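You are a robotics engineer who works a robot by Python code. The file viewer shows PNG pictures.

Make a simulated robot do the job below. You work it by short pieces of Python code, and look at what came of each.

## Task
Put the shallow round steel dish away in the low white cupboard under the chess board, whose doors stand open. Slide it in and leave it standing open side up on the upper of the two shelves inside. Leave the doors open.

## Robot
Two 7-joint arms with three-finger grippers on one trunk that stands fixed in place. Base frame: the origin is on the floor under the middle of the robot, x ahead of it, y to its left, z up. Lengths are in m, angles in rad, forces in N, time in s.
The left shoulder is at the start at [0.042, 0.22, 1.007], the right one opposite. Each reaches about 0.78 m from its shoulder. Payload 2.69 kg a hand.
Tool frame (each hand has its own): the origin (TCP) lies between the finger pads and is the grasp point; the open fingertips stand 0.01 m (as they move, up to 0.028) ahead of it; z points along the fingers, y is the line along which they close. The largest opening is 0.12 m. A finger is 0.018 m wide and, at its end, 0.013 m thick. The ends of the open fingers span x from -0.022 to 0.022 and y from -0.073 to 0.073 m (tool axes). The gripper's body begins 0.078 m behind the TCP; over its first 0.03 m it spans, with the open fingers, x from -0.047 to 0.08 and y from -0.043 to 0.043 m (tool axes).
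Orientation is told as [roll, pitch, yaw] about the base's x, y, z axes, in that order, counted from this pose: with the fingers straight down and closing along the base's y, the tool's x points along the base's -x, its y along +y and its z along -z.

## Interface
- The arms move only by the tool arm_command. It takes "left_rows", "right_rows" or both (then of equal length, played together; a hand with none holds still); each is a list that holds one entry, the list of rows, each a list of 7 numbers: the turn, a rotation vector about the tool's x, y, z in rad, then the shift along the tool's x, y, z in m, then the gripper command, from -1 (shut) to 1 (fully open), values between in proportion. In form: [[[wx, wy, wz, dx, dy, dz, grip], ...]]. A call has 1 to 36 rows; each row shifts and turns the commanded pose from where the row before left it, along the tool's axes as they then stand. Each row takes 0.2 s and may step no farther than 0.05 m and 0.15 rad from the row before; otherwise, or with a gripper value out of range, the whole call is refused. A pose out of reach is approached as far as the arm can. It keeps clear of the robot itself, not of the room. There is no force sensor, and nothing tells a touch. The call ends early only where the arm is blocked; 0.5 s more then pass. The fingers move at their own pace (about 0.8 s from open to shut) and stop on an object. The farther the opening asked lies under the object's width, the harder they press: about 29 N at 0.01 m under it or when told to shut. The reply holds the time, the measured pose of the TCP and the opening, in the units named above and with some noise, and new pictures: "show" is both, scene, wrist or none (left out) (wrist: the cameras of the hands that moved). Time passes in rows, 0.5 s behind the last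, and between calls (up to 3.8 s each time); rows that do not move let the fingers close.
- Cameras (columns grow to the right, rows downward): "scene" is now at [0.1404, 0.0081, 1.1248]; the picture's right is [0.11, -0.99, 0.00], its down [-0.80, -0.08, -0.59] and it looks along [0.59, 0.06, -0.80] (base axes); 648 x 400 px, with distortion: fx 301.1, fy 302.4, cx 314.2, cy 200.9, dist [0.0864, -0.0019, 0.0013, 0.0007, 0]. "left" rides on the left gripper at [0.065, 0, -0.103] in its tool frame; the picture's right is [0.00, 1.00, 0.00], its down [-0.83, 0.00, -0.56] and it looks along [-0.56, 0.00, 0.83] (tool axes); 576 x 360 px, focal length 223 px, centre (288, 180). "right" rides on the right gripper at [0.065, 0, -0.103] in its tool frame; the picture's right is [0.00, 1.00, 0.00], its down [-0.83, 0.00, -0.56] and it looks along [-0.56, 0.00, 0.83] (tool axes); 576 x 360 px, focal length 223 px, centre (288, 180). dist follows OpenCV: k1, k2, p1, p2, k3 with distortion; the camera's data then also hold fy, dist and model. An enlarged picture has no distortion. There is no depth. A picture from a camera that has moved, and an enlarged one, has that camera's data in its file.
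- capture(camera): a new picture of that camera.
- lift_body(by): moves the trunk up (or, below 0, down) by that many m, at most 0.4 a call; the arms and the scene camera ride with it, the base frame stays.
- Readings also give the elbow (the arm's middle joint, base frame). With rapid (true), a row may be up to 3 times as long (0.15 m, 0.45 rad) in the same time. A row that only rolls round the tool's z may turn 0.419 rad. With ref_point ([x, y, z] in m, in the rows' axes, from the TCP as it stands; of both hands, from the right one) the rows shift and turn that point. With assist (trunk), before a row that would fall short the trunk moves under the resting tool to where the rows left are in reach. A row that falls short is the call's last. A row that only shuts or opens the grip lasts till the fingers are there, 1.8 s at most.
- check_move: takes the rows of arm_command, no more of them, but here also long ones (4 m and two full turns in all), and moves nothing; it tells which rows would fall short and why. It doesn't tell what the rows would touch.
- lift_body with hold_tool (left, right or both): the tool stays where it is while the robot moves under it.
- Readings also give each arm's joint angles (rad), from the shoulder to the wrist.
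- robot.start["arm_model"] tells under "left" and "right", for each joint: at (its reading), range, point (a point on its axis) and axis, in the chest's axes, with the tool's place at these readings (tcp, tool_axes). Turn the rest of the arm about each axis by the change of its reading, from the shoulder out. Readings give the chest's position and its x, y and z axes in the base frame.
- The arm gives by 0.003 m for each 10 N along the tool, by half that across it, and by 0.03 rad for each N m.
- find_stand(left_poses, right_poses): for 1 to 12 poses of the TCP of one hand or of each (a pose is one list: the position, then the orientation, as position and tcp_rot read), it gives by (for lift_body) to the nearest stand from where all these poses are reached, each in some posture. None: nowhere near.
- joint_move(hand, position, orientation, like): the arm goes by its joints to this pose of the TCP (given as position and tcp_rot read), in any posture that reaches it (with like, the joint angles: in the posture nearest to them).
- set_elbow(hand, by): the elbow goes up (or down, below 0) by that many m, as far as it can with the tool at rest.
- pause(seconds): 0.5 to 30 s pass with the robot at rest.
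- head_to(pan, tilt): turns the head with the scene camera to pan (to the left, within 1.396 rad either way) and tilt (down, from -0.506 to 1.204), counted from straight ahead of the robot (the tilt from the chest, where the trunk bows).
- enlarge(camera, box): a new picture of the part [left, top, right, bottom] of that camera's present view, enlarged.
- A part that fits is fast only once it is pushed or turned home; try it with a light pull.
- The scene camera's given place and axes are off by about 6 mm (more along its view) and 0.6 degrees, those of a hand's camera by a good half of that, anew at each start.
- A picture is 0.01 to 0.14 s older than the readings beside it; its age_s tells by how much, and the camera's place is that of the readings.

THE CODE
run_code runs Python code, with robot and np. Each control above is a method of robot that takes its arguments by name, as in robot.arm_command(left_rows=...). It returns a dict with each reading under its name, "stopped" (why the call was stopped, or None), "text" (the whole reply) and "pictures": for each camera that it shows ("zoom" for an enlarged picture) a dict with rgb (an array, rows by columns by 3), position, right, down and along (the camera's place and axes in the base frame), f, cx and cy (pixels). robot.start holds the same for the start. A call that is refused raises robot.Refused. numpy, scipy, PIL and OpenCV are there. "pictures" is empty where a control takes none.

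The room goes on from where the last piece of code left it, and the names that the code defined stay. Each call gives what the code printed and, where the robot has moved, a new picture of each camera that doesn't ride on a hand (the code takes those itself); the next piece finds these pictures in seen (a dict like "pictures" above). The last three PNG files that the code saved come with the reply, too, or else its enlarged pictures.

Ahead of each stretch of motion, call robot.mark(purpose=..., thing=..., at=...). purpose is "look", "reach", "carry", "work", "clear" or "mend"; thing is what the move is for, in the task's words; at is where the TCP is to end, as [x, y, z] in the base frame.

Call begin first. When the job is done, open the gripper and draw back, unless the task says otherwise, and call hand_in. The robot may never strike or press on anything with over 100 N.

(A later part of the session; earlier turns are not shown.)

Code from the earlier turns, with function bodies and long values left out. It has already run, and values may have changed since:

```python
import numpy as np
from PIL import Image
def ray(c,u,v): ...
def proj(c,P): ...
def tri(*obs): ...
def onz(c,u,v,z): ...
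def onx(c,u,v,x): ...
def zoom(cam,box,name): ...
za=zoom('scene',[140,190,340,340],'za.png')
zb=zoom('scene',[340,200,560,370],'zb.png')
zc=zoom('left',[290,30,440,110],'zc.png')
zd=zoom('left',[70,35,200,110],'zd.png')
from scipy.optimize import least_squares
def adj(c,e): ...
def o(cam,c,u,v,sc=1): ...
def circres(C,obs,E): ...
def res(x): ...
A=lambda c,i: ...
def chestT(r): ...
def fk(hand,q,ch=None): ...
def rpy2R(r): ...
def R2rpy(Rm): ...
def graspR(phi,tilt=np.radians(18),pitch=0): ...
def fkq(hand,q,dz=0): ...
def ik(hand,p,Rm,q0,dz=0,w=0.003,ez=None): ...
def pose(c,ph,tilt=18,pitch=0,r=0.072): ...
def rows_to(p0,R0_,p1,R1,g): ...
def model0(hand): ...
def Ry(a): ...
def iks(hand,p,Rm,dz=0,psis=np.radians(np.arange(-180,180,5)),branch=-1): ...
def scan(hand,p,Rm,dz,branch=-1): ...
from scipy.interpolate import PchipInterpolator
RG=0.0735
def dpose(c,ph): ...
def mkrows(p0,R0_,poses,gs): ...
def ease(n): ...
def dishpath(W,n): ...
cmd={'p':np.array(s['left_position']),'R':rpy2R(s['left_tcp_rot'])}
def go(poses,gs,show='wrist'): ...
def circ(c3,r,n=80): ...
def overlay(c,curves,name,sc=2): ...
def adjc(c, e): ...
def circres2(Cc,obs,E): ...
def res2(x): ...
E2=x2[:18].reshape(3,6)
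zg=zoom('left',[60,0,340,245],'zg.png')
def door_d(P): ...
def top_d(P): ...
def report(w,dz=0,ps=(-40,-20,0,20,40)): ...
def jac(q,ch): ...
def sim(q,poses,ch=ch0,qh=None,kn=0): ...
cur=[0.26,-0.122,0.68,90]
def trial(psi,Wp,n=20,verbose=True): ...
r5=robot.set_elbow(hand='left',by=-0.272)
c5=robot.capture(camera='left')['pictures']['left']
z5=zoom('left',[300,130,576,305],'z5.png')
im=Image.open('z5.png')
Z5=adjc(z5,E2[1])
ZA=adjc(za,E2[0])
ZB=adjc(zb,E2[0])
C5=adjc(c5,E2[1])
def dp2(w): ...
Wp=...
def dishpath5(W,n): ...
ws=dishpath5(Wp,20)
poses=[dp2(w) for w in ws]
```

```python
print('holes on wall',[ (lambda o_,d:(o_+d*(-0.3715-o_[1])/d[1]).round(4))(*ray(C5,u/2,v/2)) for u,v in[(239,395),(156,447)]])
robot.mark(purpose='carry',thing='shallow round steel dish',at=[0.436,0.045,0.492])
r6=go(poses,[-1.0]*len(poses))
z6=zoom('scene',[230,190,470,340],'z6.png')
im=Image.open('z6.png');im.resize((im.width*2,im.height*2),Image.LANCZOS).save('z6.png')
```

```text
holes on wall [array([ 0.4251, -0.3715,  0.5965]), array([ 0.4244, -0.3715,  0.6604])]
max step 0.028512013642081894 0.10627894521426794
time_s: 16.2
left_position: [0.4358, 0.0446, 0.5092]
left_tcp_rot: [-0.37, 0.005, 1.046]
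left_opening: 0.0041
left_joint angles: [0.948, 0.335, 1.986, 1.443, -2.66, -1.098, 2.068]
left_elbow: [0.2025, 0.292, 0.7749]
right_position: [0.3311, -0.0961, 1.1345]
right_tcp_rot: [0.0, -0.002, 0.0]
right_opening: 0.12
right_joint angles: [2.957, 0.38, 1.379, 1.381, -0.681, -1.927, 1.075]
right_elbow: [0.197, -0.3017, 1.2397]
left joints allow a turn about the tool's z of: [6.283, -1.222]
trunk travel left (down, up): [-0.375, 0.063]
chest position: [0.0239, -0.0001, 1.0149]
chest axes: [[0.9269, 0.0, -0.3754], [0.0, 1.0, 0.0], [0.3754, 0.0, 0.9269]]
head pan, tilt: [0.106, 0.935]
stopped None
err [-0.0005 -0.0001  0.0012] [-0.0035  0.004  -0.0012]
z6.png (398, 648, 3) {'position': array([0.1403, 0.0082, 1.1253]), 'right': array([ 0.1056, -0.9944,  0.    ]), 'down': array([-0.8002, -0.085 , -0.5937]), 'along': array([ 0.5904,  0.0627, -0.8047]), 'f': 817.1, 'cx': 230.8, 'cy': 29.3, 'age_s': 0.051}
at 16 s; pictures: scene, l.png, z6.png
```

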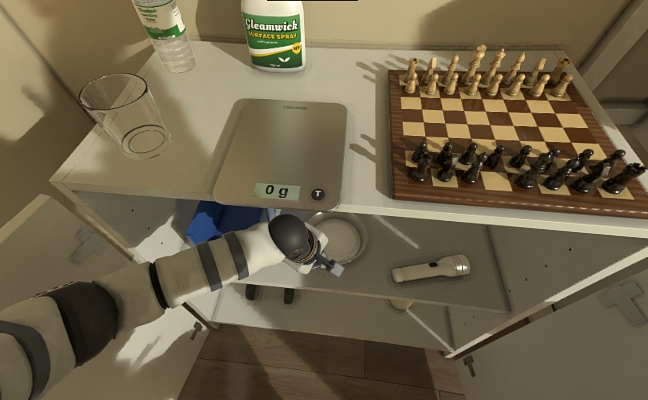

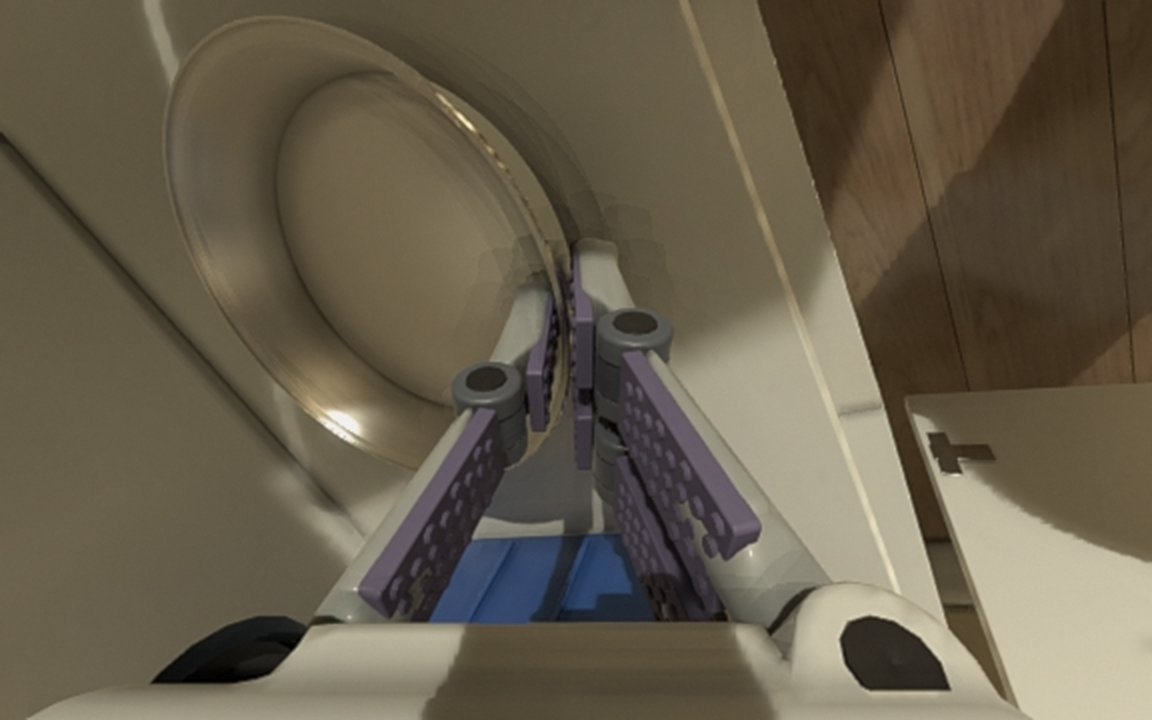

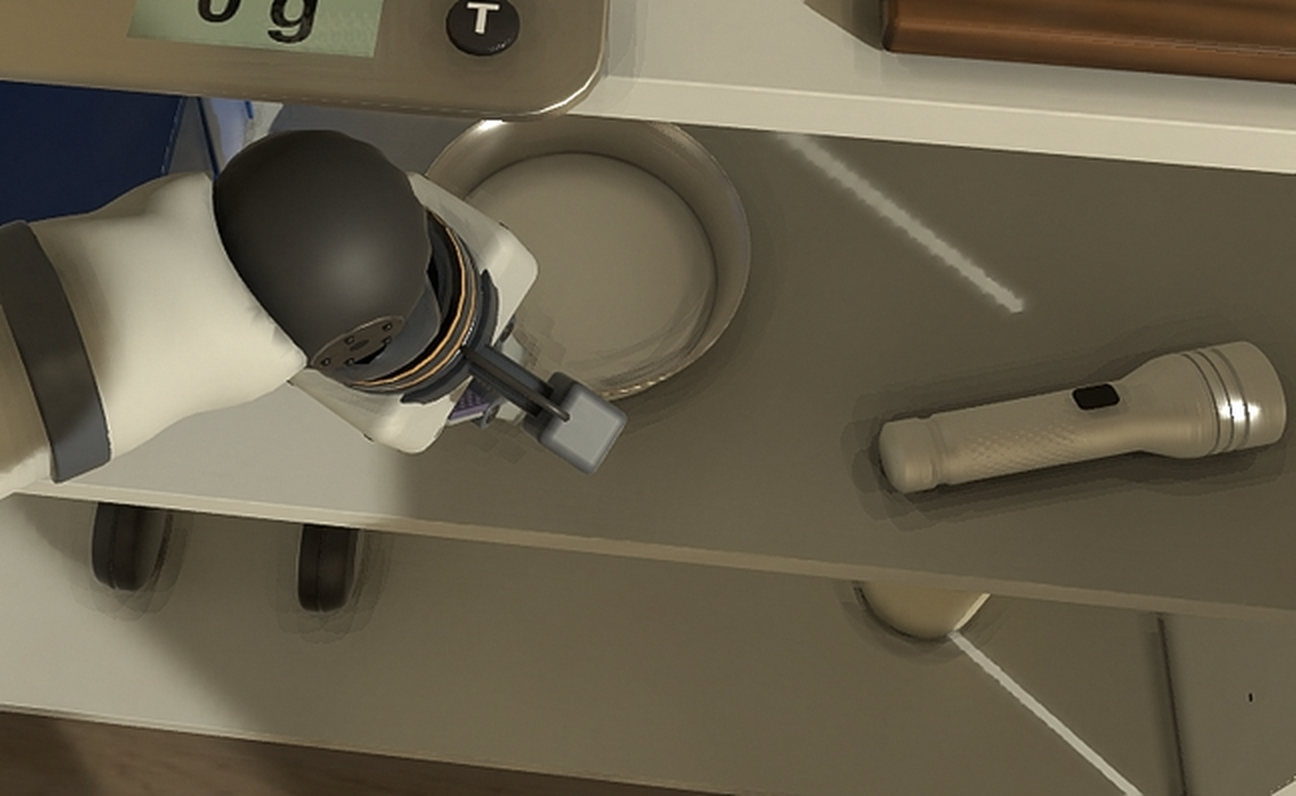

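```python
z7=zoom('left',[220,235,340,310],'z7.png')
im=Image.open('z7.png');im.resize((im.width*2,im.height*2),Image.LANCZOS).save('z7.png')
C6=adjc(r6['pictures']['left'],E2[1]);print(C6['position'])
print('edge',[onz(C6,u/2,v/2,0.446) for u,v in[(680,0),(787,300),(882,590)]])
print('back',[onx(C6,u/2,v/2,0.778) for u,v in[(0,133),(330,500)]])
print('ribs',tri((C6,517/2,543/2),(Z5,664/2,547/2)),tri((C6,590/2,540/2),(Z5,727/2,450/2)))
```

```text
z7.png (360, 576, 3) {'position': array([0.3706, 0.0087, 0.6044]), 'right': array([-0.8067,  0.4665, -0.3627]), 'down': array([0.2433, 0.8216, 0.5155]), 'along': array([ 0.5385,  0.3277, -0.7763]), 'f': 1069.6, 'cx': 326.4, 'cy': -264.0, 'age_s': 0.048}
[0.3662 0.0063 0.6001]
edge [array([ 0.386 , -0.0198,  0.446 ]), array([0.3861, 0.0743, 0.446 ]), array([0.3895, 0.2281, 0.446 ])]
back [array([ 0.778 , -0.1865,  0.4414]), array([0.778 , 0.1359, 0.444 ])]
ribs (array([0.5415, 0.1716, 0.4625]), [0.0201, 0.0201]) (array([0.506 , 0.1881, 0.4419]), [0.0228, 0.0228])
at 16 s; pictures: z7.png
```

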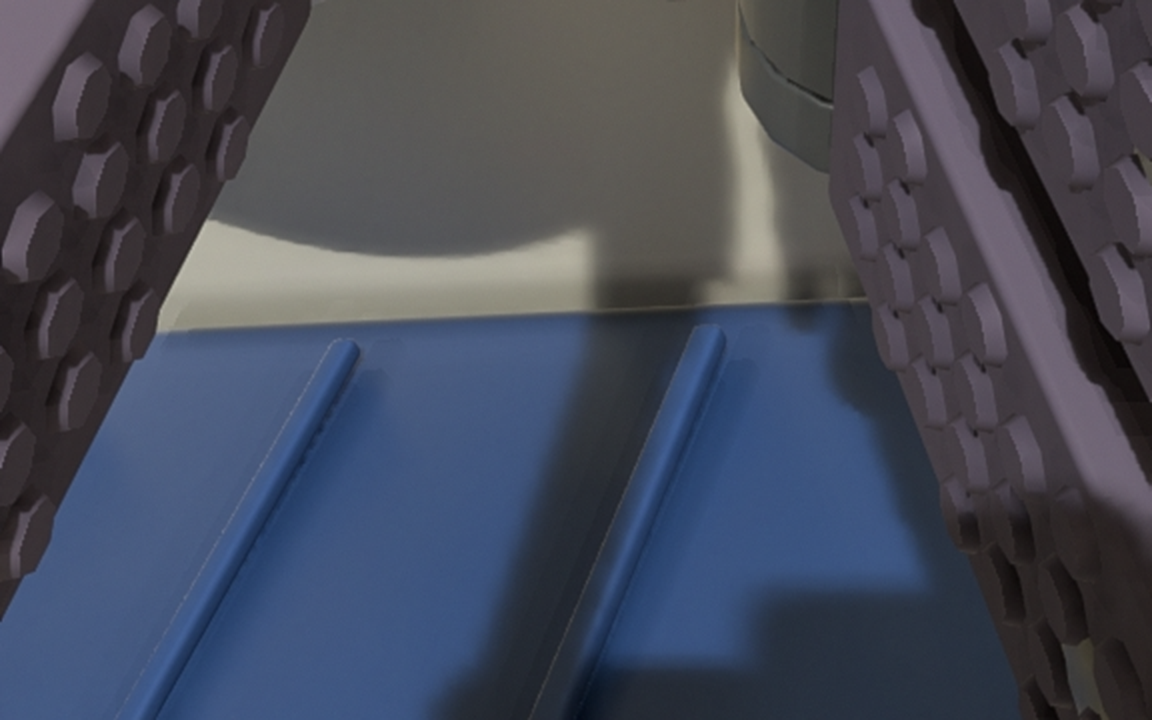

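```python
Z7=adjc(z7,E2[1])
print(tri((Z7,347/2,343/2),(Z5,608/2,630/2)),tri((Z7,710/2,327/2),(Z5,664/2,547/2)))
print(tri((Z7,347/2,343/2),(ZA,828/2,117/2)),tri((Z7,710/2,327/2),(ZA,805/2,217/2)))
for z in(0.442,0.446,0.45):print(z,onz(Z7,100,165,z),onz(Z7,420,150,z),onz(Z5,385,191,z),onz(Z5,293,331,z),onz(ZA,381,199,z))
```

```text
(array([0.5885, 0.1831, 0.4523]), [0.0004, 0.0004]) (array([0.5281, 0.183 , 0.4514]), [0.0006, 0.0006])
(array([0.5853, 0.1787, 0.4555]), [0.0018, 0.0018]) (array([0.5262, 0.1785, 0.4548]), [0.0022, 0.0022])
0.442 [0.6318 0.1917 0.442 ] [0.5155 0.1894 0.442 ] [0.4405 0.1867 0.442 ] [0.6295 0.1894 0.442 ] [0.4393 0.1815 0.442 ]
0.446 [0.6251 0.187  0.446 ] [0.5117 0.1848 0.446 ] [0.4375 0.1843 0.446 ] [0.6242 0.187  0.446 ] [0.4375 0.1805 0.446 ]
0.45 [0.6184 0.1823 0.45  ] [0.5079 0.1802 0.45  ] [0.4345 0.1819 0.45  ] [0.619  0.1846 0.45  ] [0.4357 0.1795 0.45  ]
at 16 s; pictures: none, as the robot has not moved
```

```python
ws=[[0.50,0.008,0.508+(0.4905-0.508)*t,150,21.3-0.5*t] for t in (0.3,0.62,0.86,1.0)]
poses=[dp2(w) for w in ws]
robot.mark(purpose='carry',thing='shallow round steel dish',at=[float(v) for v in poses[-1][0]])
r7=go(poses,[-1.0]*len(poses))
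z8=zoom('left',[60,0,340,245],'z8.png')
Image.fromarray(np.vstack([zg['rgb'],z8['rgb']])).resize((864,1080)).save('z8.png')
```

```text
max step 0.005600000000000049 0.0027925268031909166
time_s: 17.3
left_position: [0.4351, 0.0433, 0.4918]
left_tcp_rot: [-0.367, 0.004, 1.049]
left_opening: 0.0041
left_joint angles: [0.944, 0.311, 1.972, 1.372, -2.667, -1.047, 2.059]
left_elbow: [0.2032, 0.2856, 0.7732]
right_position: [0.3305, -0.0959, 1.1349]
right_tcp_rot: [0.0, -0.002, 0.0]
right_opening: 0.12
right_joint angles: [2.957, 0.38, 1.379, 1.381, -0.681, -1.927, 1.075]
right_elbow: [0.1987, -0.302, 1.2409]
left joints allow a turn about the tool's z of: [6.283, -1.222]
trunk travel left (down, up): [-0.375, 0.063]
chest position: [0.0236, 0.0006, 1.0153]
chest axes: [[0.9272, 0.0, -0.3745], [0.0, 1.0, -0.0001], [0.3745, 0.0001, 0.9272]]
head pan, tilt: [0.106, 0.935]
stopped None
err [-0.0012 -0.0014  0.0013] [-0.0054 -0.0014  0.0018]
z8.png (360, 576, 3) {'position': array([0.3713, 0.0064, 0.5882]), 'right': array([-0.8067,  0.4689, -0.3598]), 'down': array([0.2449, 0.8193, 0.5185]), 'along': array([ 0.5379,  0.3301, -0.7757]), 'f': 327.4, 'cx': 417.3, 'cy': 264.5, 'age_s': 0.046}
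at 17 s; pictures: scene, l.png, z8.png
```

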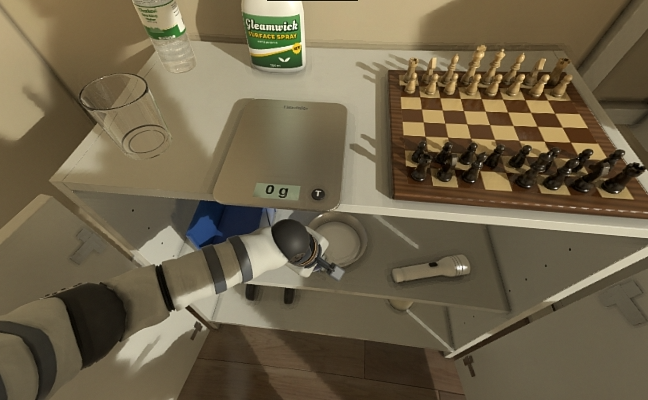

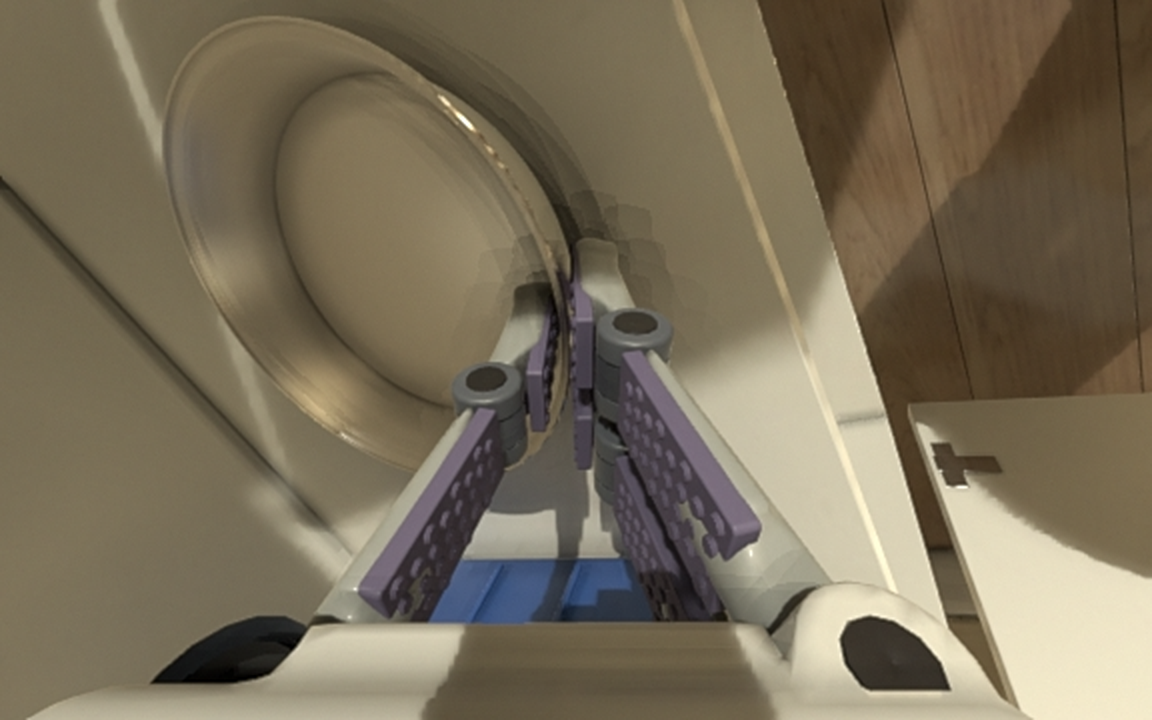

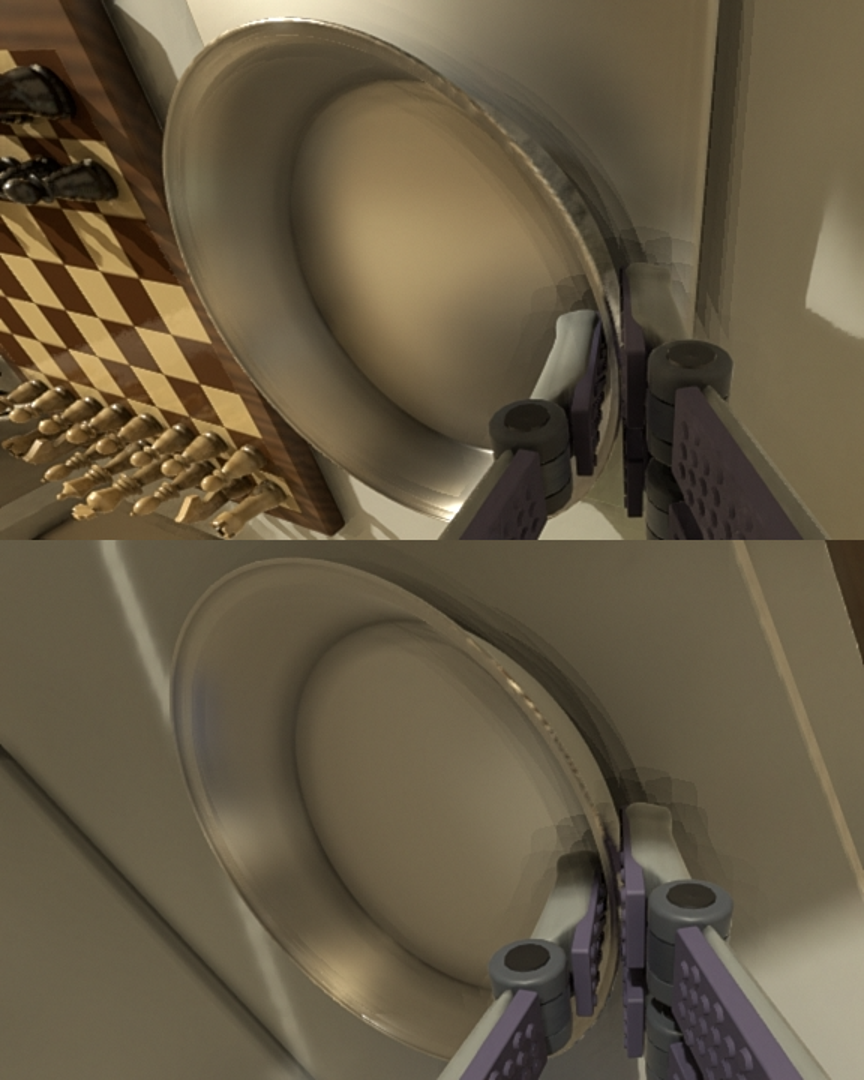

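```python
pP,RP=cmd['p'].copy(),cmd['R'].copy()
pP[2]-=0.0015
tip0=pP+0.028*RP[:,2]
n=np.array([np.cos(np.radians(150)),np.sin(np.radians(150)),0])
K=np.array([[*tip0,150,20.8],[*(tip0+0.006*n+[0,0,0.018]),150,28],[*(tip0+0.016*n+[0,0,0.038]),149,36],[*(tip0+0.05*n+[0,-0.015,0.052]),142,37],[0.33,0.01,0.53,125,33],[0.29,-0.01,0.54,115,30]])
def tp(w):
    Rm=graspR(np.radians(w[3]),np.radians(w[4]));return w[:3]-0.028*Rm[:,2],Rm
d=np.r_[0,np.cumsum([0.03,0.033,0.042,0.07,0.05])];f=PchipInterpolator(d/d[-1],K)
ws=[f(t) for t in ease(13)];posesR=[tp(w) for w in ws]
gsR=[-0.45]*7+[-0.2,0.1,0.4,0.7,1.0,1.0]
cD=np.array([0.499,0.007])
for w,g,(p,Rm),(q,P) in zip(ws,gsR,posesR,sim(r7['left_joint angles'],posesR,chestT(r7))):
    seg=P[5]+np.linspace(0,1,30)[:,None]*(P[3]-P[5]);op=0.03*(g+1)
    ti=w[:3]-op*Rm[:,1];to=w[:3]+op*Rm[:,1]
    print(np.round(p,3),q.round(2),'door',door_d(P[3]).round(3),'fore',top_d(seg).min().round(3),'wr',P[5].round(3),'inner r,z',np.linalg.norm(ti[:2]-cD).round(3),ti[2].round(3),'outer',np.linalg.norm(to[:2]-cD).round(3),to[2].round(3))
allp=[(pP,RP)]*2+posesR;allg=[-1.0,-0.45]+gsR
print(robot.check_move(left_rows=[mkrows(cmd['p'],cmd['R'],allp,allg)])['text'])
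```

```text
[0.435 0.046 0.493] [ 0.93  0.33  1.97  1.4  -2.69 -1.03  2.07] door [0.13] fore 0.082 wr [0.361 0.088 0.697] inner r,z 0.049 0.474 outer 0.08 0.461
[0.431 0.048 0.5  ] [ 0.9   0.37  1.98  1.47 -2.74 -1.    2.11] door [0.121] fore 0.085 wr [0.349 0.095 0.699] inner r,z 0.052 0.482 outer 0.082 0.467
[0.427 0.05  0.509] [ 0.86  0.42  1.99  1.56 -2.81 -0.96  2.15] door [0.109] fore 0.09 wr [0.333 0.105 0.7  ] inner r,z 0.056 0.492 outer 0.085 0.476
[0.42  0.055 0.52 ] [ 0.79  0.49  2.    1.65 -2.91 -0.89  2.2 ] door [0.095] fore 0.102 wr [0.311 0.119 0.7  ] inner r,z 0.063 0.506 outer 0.09 0.487
[0.41  0.058 0.529] [ 0.77  0.53  2.    1.73 -2.93 -0.88  2.2 ] door [0.084] fore 0.103 wr [0.299 0.128 0.706] inner r,z 0.073 0.516 outer 0.099 0.496
[0.392 0.06  0.536] [ 0.77  0.6   1.97  1.8  -2.89 -0.85  2.15] door [0.069] fore 0.105 wr [0.286 0.14  0.712] inner r,z 0.09 0.524 outer 0.116 0.504
[0.371 0.055 0.542] [ 0.78  0.64  1.93  1.87 -2.85 -0.85  2.09] door [0.058] fore 0.107 wr [0.274 0.143 0.719] inner r,z 0.11 0.529 outer 0.134 0.51
[0.347 0.04  0.548] [ 0.8   0.64  1.88  1.93 -2.81 -0.89  2.03] door [0.057] fore 0.108 wr [0.263 0.134 0.728] inner r,z 0.129 0.538 outer 0.159 0.511
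[0.325 0.025 0.552] [ 0.83  0.63  1.83  1.97 -2.77 -0.93  1.97] door [0.06] fore 0.111 wr [0.254 0.123 0.737] inner r,z 0.149 0.547 outer 0.183 0.511
[0.309 0.016 0.557] [ 0.85  0.62  1.8   2.   -2.73 -0.97  1.92] door [0.061] fore 0.113 wr [0.247 0.116 0.743] inner r,z 0.166 0.555 outer 0.202 0.511
[0.297 0.01  0.56 ] [ 0.87  0.61  1.77  2.02 -2.71 -1.    1.89] door [0.062] fore 0.115 wr [0.243 0.11  0.749] inner r,z 0.18 0.563 outer 0.217 0.51
[0.289 0.005 0.563] [ 0.88  0.61  1.76  2.04 -2.69 -1.02  1.87] door [0.064] fore 0.116 wr [0.239 0.105 0.753] inner r,z 0.191 0.569 outer 0.229 0.508
[0.284 0.003 0.564] [ 0.89  0.6   1.75  2.05 -2.68 -1.04  1.85] door [0.065] fore 0.117 wr [0.237 0.103 0.755] inner r,z 0.198 0.57 outer 0.233 0.51
left hand would fall short: row 6, 7 (row 6: joint 5 at its end (1 is at the shoulder); short by 0.004 m and 0.035 rad; another posture of the arm reaches the last pose; with assist the robot looks for a place from which the rows are in reach)
at 17 s; pictures: scene
```

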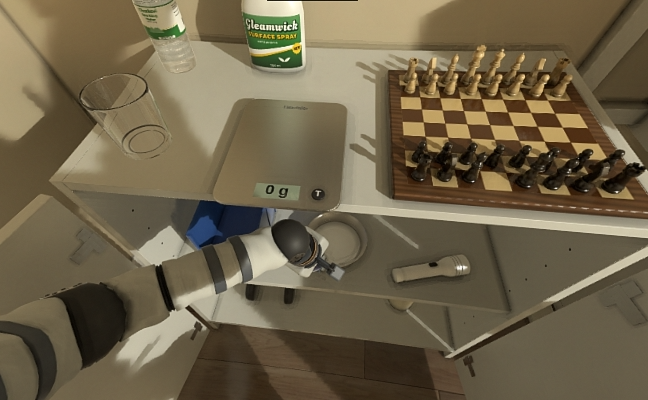

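```python
K=np.array([[*tip0,150,20.8],[*(tip0+0.006*n+[0,0,0.018]),149,23.5],[*(tip0+0.014*n+[0,0,0.039]),146,26],[0.395,0.02,0.514,134,25.5],[0.34,-0.025,0.522,118,23],[0.295,-0.06,0.53,105,20]])
d=np.r_[0,np.cumsum([0.03,0.033,0.05,0.075,0.06])];f=PchipInterpolator(d/d[-1],K)
ws=[f(t) for t in ease(13)];posesR=[tp(w) for w in ws]
gsR=[-0.45]*7+[-0.2,0.1,0.4,0.7,1.0,1.0]
for w,g,(p,Rm),(q,P) in zip(ws,gsR,posesR,sim(r7['left_joint angles'],posesR,chestT(r7))):
    seg=P[5]+np.linspace(0,1,30)[:,None]*(P[3]-P[5]);op=0.03*(g+1)
    ti=w[:3]-op*Rm[:,1];to=w[:3]+op*Rm[:,1]
    print(np.round(p,3),q.round(2),'door',door_d(P[3]).round(3),'fore',top_d(seg).min().round(3),'wr',P[5].round(3),'inner r,z',np.linalg.norm(ti[:2]-cD).round(3),ti[2].round(3),'outer',np.linalg.norm(to[:2]-cD).round(3),to[2].round(3))
allp=[(pP,RP)]*2+posesR;allg=[-1.0,-0.45]+gsR
print(robot.check_move(left_rows=[mkrows(cmd['p'],cmd['R'],allp,allg)])['text'])
```

```text
[0.435 0.046 0.494] [ 0.94  0.32  1.97  1.39 -2.68 -1.04  2.06] door [0.132] fore 0.079 wr [0.365 0.086 0.699] inner r,z 0.049 0.474 outer 0.08 0.462
[0.432 0.047 0.501] [ 0.93  0.35  1.97  1.45 -2.69 -1.05  2.08] door [0.124] fore 0.077 wr [0.359 0.091 0.705] inner r,z 0.052 0.482 outer 0.083 0.469
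[0.428 0.05  0.512] [ 0.92  0.39  1.98  1.53 -2.7  -1.05  2.08] door [0.113] fore 0.072 wr [0.351 0.098 0.713] inner r,z 0.056 0.494 outer 0.086 0.48
[0.423 0.054 0.526] [ 0.91  0.45  1.98  1.61 -2.69 -1.05  2.07] door [0.1] fore 0.065 wr [0.343 0.107 0.724] inner r,z 0.062 0.508 outer 0.091 0.494
[0.41  0.047 0.534] [ 0.92  0.47  1.95  1.67 -2.66 -1.06  2.02] door [0.094] fore 0.063 wr [0.335 0.107 0.732] inner r,z 0.072 0.516 outer 0.1 0.501
[0.388 0.03  0.539] [ 0.93  0.47  1.91  1.72 -2.63 -1.08  1.95] door [0.093] fore 0.065 wr [0.322 0.098 0.738] inner r,z 0.092 0.521 outer 0.115 0.507
[0.37  0.015 0.542] [ 0.94  0.46  1.88  1.76 -2.61 -1.09  1.89] door [0.095] fore 0.066 wr [0.312 0.088 0.742] inner r,z 0.113 0.524 outer 0.132 0.51
[ 0.352 -0.001  0.545] [ 0.95  0.44  1.84  1.78 -2.58 -1.12  1.84] door [0.101] fore 0.067 wr [0.303 0.074 0.746] inner r,z 0.134 0.529 outer 0.153 0.51
[ 0.335 -0.015  0.548] [ 0.97  0.41  1.8   1.79 -2.56 -1.15  1.79] door [0.108] fore 0.07 wr [0.295 0.061 0.751] inner r,z 0.156 0.535 outer 0.173 0.509
[ 0.32  -0.028  0.551] [ 0.98  0.39  1.77  1.8  -2.55 -1.18  1.75] door [0.115] fore 0.073 wr [0.287 0.048 0.755] inner r,z 0.178 0.54 outer 0.19 0.509
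[ 0.308 -0.038  0.553] [ 1.    0.36  1.75  1.81 -2.53 -1.21  1.72] door [0.122] fore 0.076 wr [0.281 0.037 0.759] inner r,z 0.199 0.545 outer 0.204 0.509
[ 0.298 -0.046  0.555] [ 1.01  0.33  1.73  1.81 -2.52 -1.23  1.7 ] door [0.128] fore 0.079 wr [0.276 0.028 0.761] inner r,z 0.215 0.55 outer 0.214 0.508
[ 0.293 -0.051  0.556] [ 1.01  0.32  1.71  1.81 -2.51 -1.25  1.68] door [0.132] fore 0.081 wr [0.273 0.022 0.763] inner r,z 0.225 0.551 outer 0.219 0.509
every row is in reach
at 17 s; pictures: scene
```

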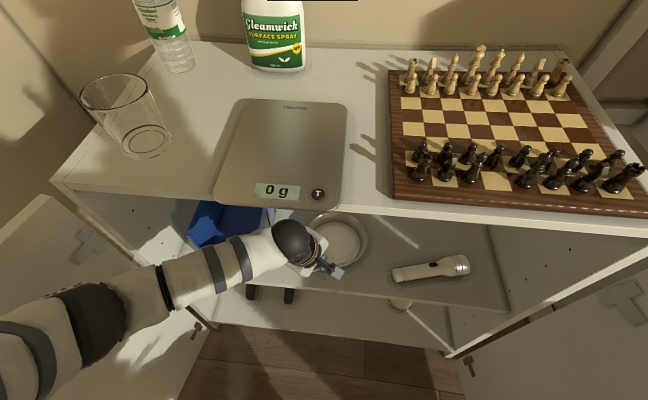

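```python
K=np.array([[*tip0,150,20.8],[*(tip0+0.006*n+[0,0,0.018]),149,23.5],[*(tip0+0.014*n+[0,0,0.036]),146,26],[0.395,0.02,0.509,134,25.5],[0.34,-0.025,0.513,118,23],[0.29,-0.06,0.518,105,20]])
f=PchipInterpolator(d/d[-1],K)
ws=[f(t) for t in ease(13)];posesR=[tp(w) for w in ws]
allp=[(pP,RP)]*2+posesR;allg=[-1.0,-0.45]+gsR
chk=robot.check_move(left_rows=[mkrows(cmd['p'],cmd['R'],allp,allg)])['text'];print(chk)
assert 'every row' in chk
robot.mark(purpose='clear',thing='shallow round steel dish',at=[float(v) for v in allp[-1][0]])
r8=go(allp,allg)
z9=zoom('scene',[230,190,470,340],'z9.png')
im=Image.open('z9.png');im.resize((im.width*2,im.height*2),Image.LANCZOS).save('z9.png')
Image.fromarray(robot.capture(camera='right')['pictures']['right']['rgb']).resize((1152,720),Image.LANCZOS).save('r.png')
```

```text
every row is in reach
max step 0.027637363093853774 0.12190387236093798
time_s: 21.1
left_position: [0.2874, -0.05, 0.5449]
left_tcp_rot: [-0.354, 0.0, 0.262]
left_opening: 0.1195
left_joint angles: [1.0, 0.325, 1.695, 1.798, -2.531, -1.208, 1.688]
left_elbow: [0.2112, 0.2857, 0.7757]
right_position: [0.3309, -0.0961, 1.1347]
right_tcp_rot: [0.0, -0.002, 0.0]
right_opening: 0.12
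right_joint angles: [2.958, 0.38, 1.379, 1.379, -0.681, -1.929, 1.075]
right_elbow: [0.1984, -0.3027, 1.2418]
left joints allow a turn about the tool's z of: [6.283, -1.745]
trunk travel left (down, up): [-0.375, 0.063]
chest position: [0.0246, -0.0, 1.015]
chest axes: [[0.9265, 0.0, -0.3763], [0.0, 1.0, 0.0], [0.3763, 0.0, 0.9265]]
head pan, tilt: [0.106, 0.935]
stopped None
err [-0.0001  0.0007  0.0006] [-0.0048 -0.0013  0.0002]
z9.png (398, 648, 3) {'position': array([0.1404, 0.0081, 1.1249]), 'right': array([ 0.1056, -0.9944,  0.    ]), 'down': array([-0.8001, -0.085 , -0.5938]), 'along': array([ 0.5905,  0.0627, -0.8046]), 'f': 817.1, 'cx': 230.8, 'cy': 29.3, 'age_s': 0.042}
at 21 s; pictures: scene, l.png, z9.png, r.png
```

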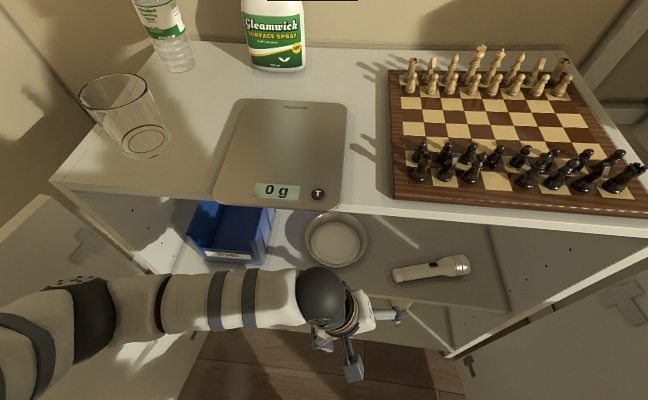

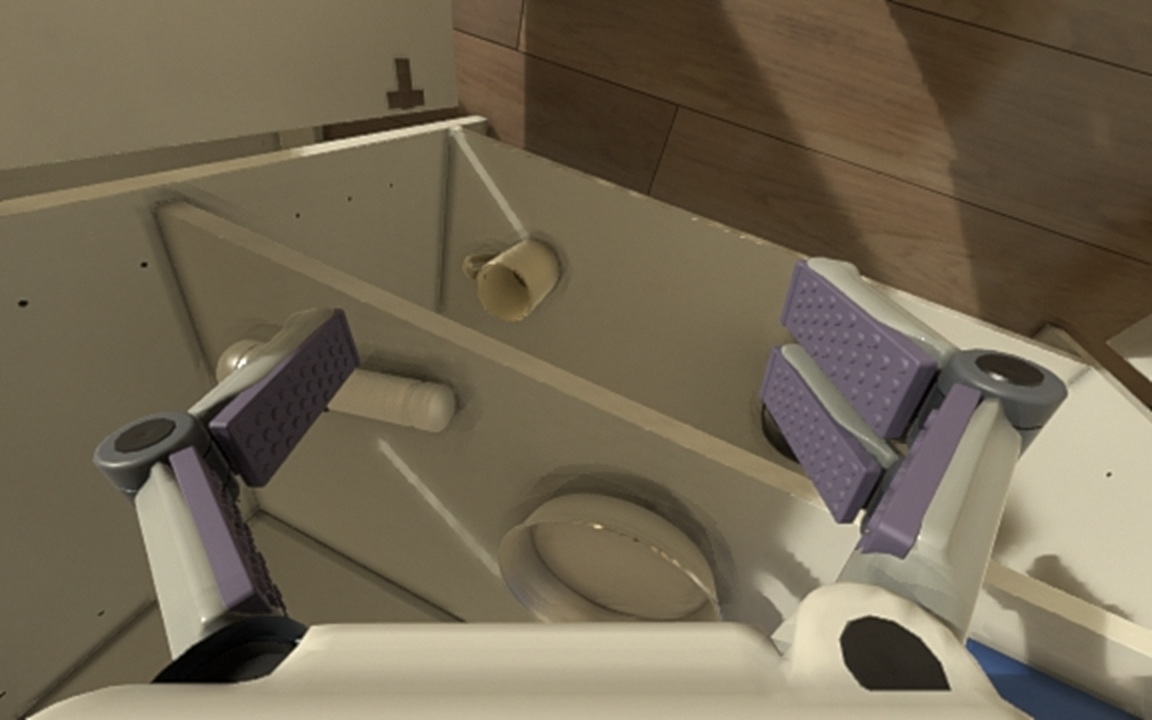

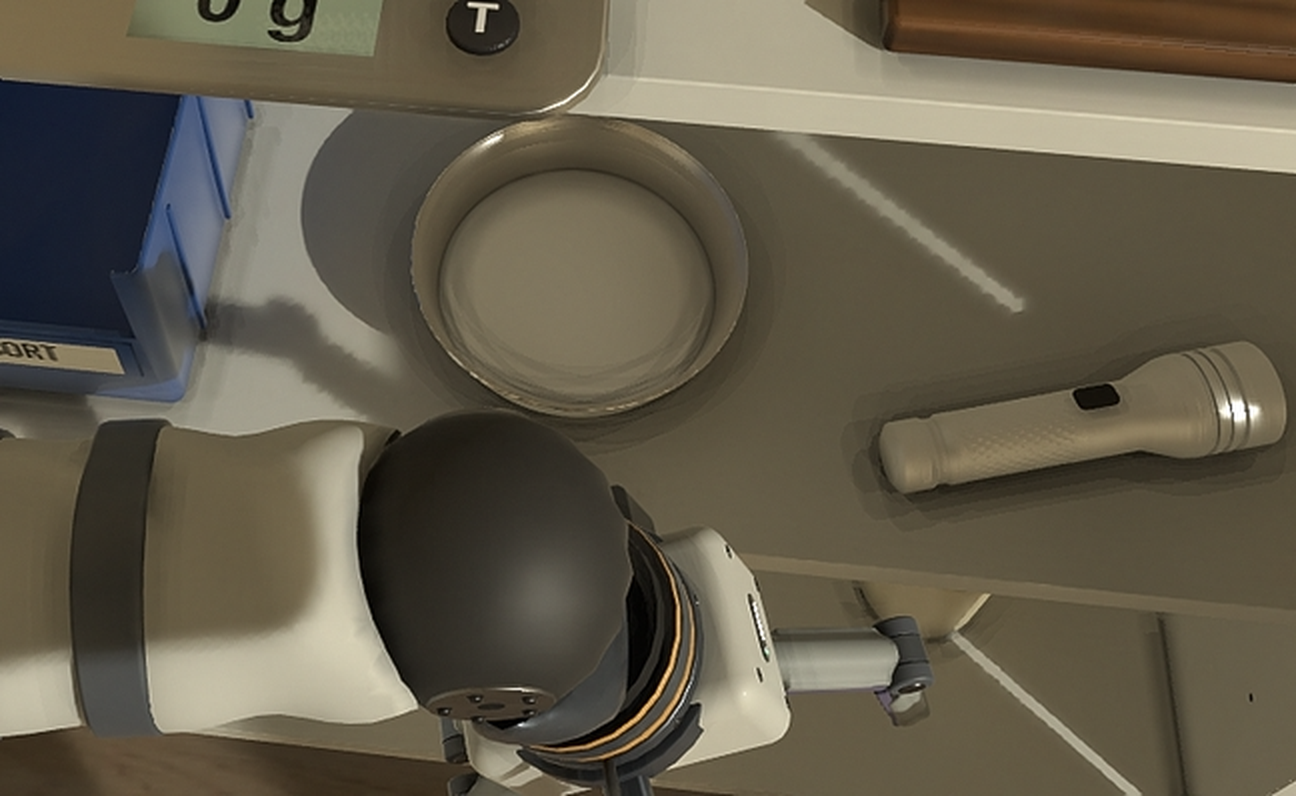

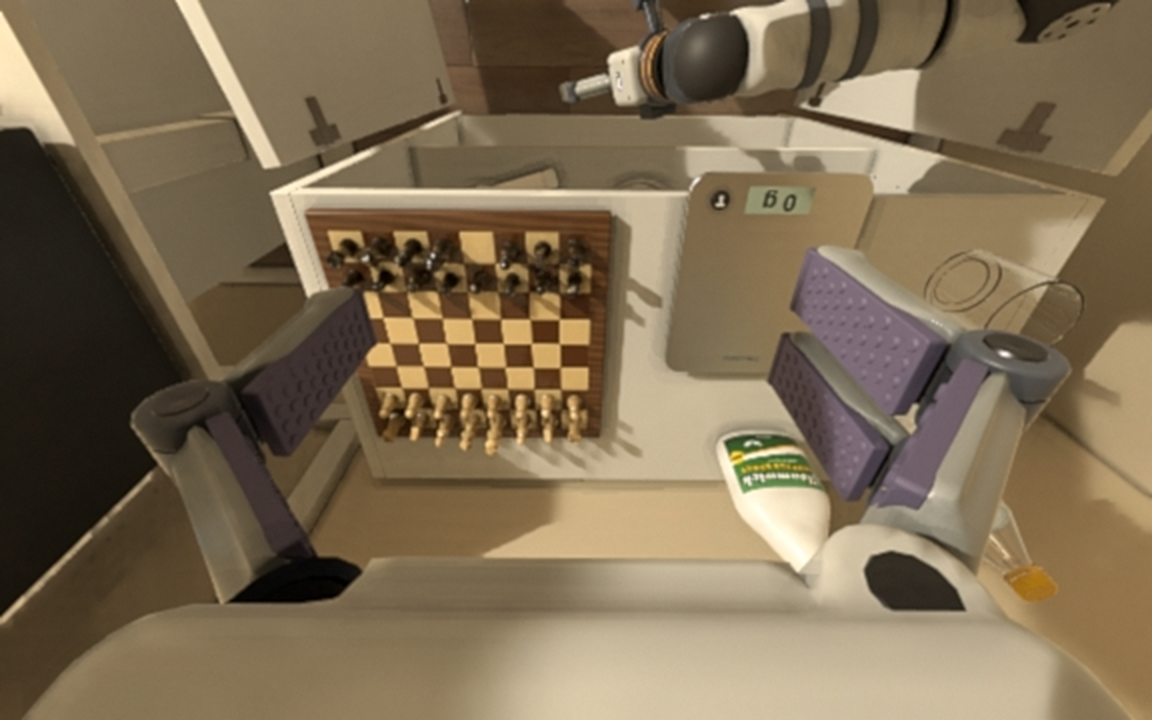

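```python
Z9=adjc(z9,E2[0])
pts_=np.array([onz(Z9,u/2,v/2,0.490) for u,v in[(412,265),(440,175),(500,128),(640,125),(720,180),(748,265),(720,345),(660,400),(580,417),(480,385),(432,335)]])
so=least_squares(lambda c:np.hypot(pts_[:,0]-c[0],pts_[:,1]-c[1])-c[2],[0.5,0,0.075]);print(so.x,np.abs(so.fun).max(),'rim behind shelf edge',so.x[0]-so.x[2]-0.39)
```

```text
[0.5049 0.0087 0.0764] 0.0022225126113654126 rim behind shelf edge 0.038551489675943906
at 21 s; pictures: none, as the robot has not moved
```

Request:
hand_in()

```text
Handed in.
```

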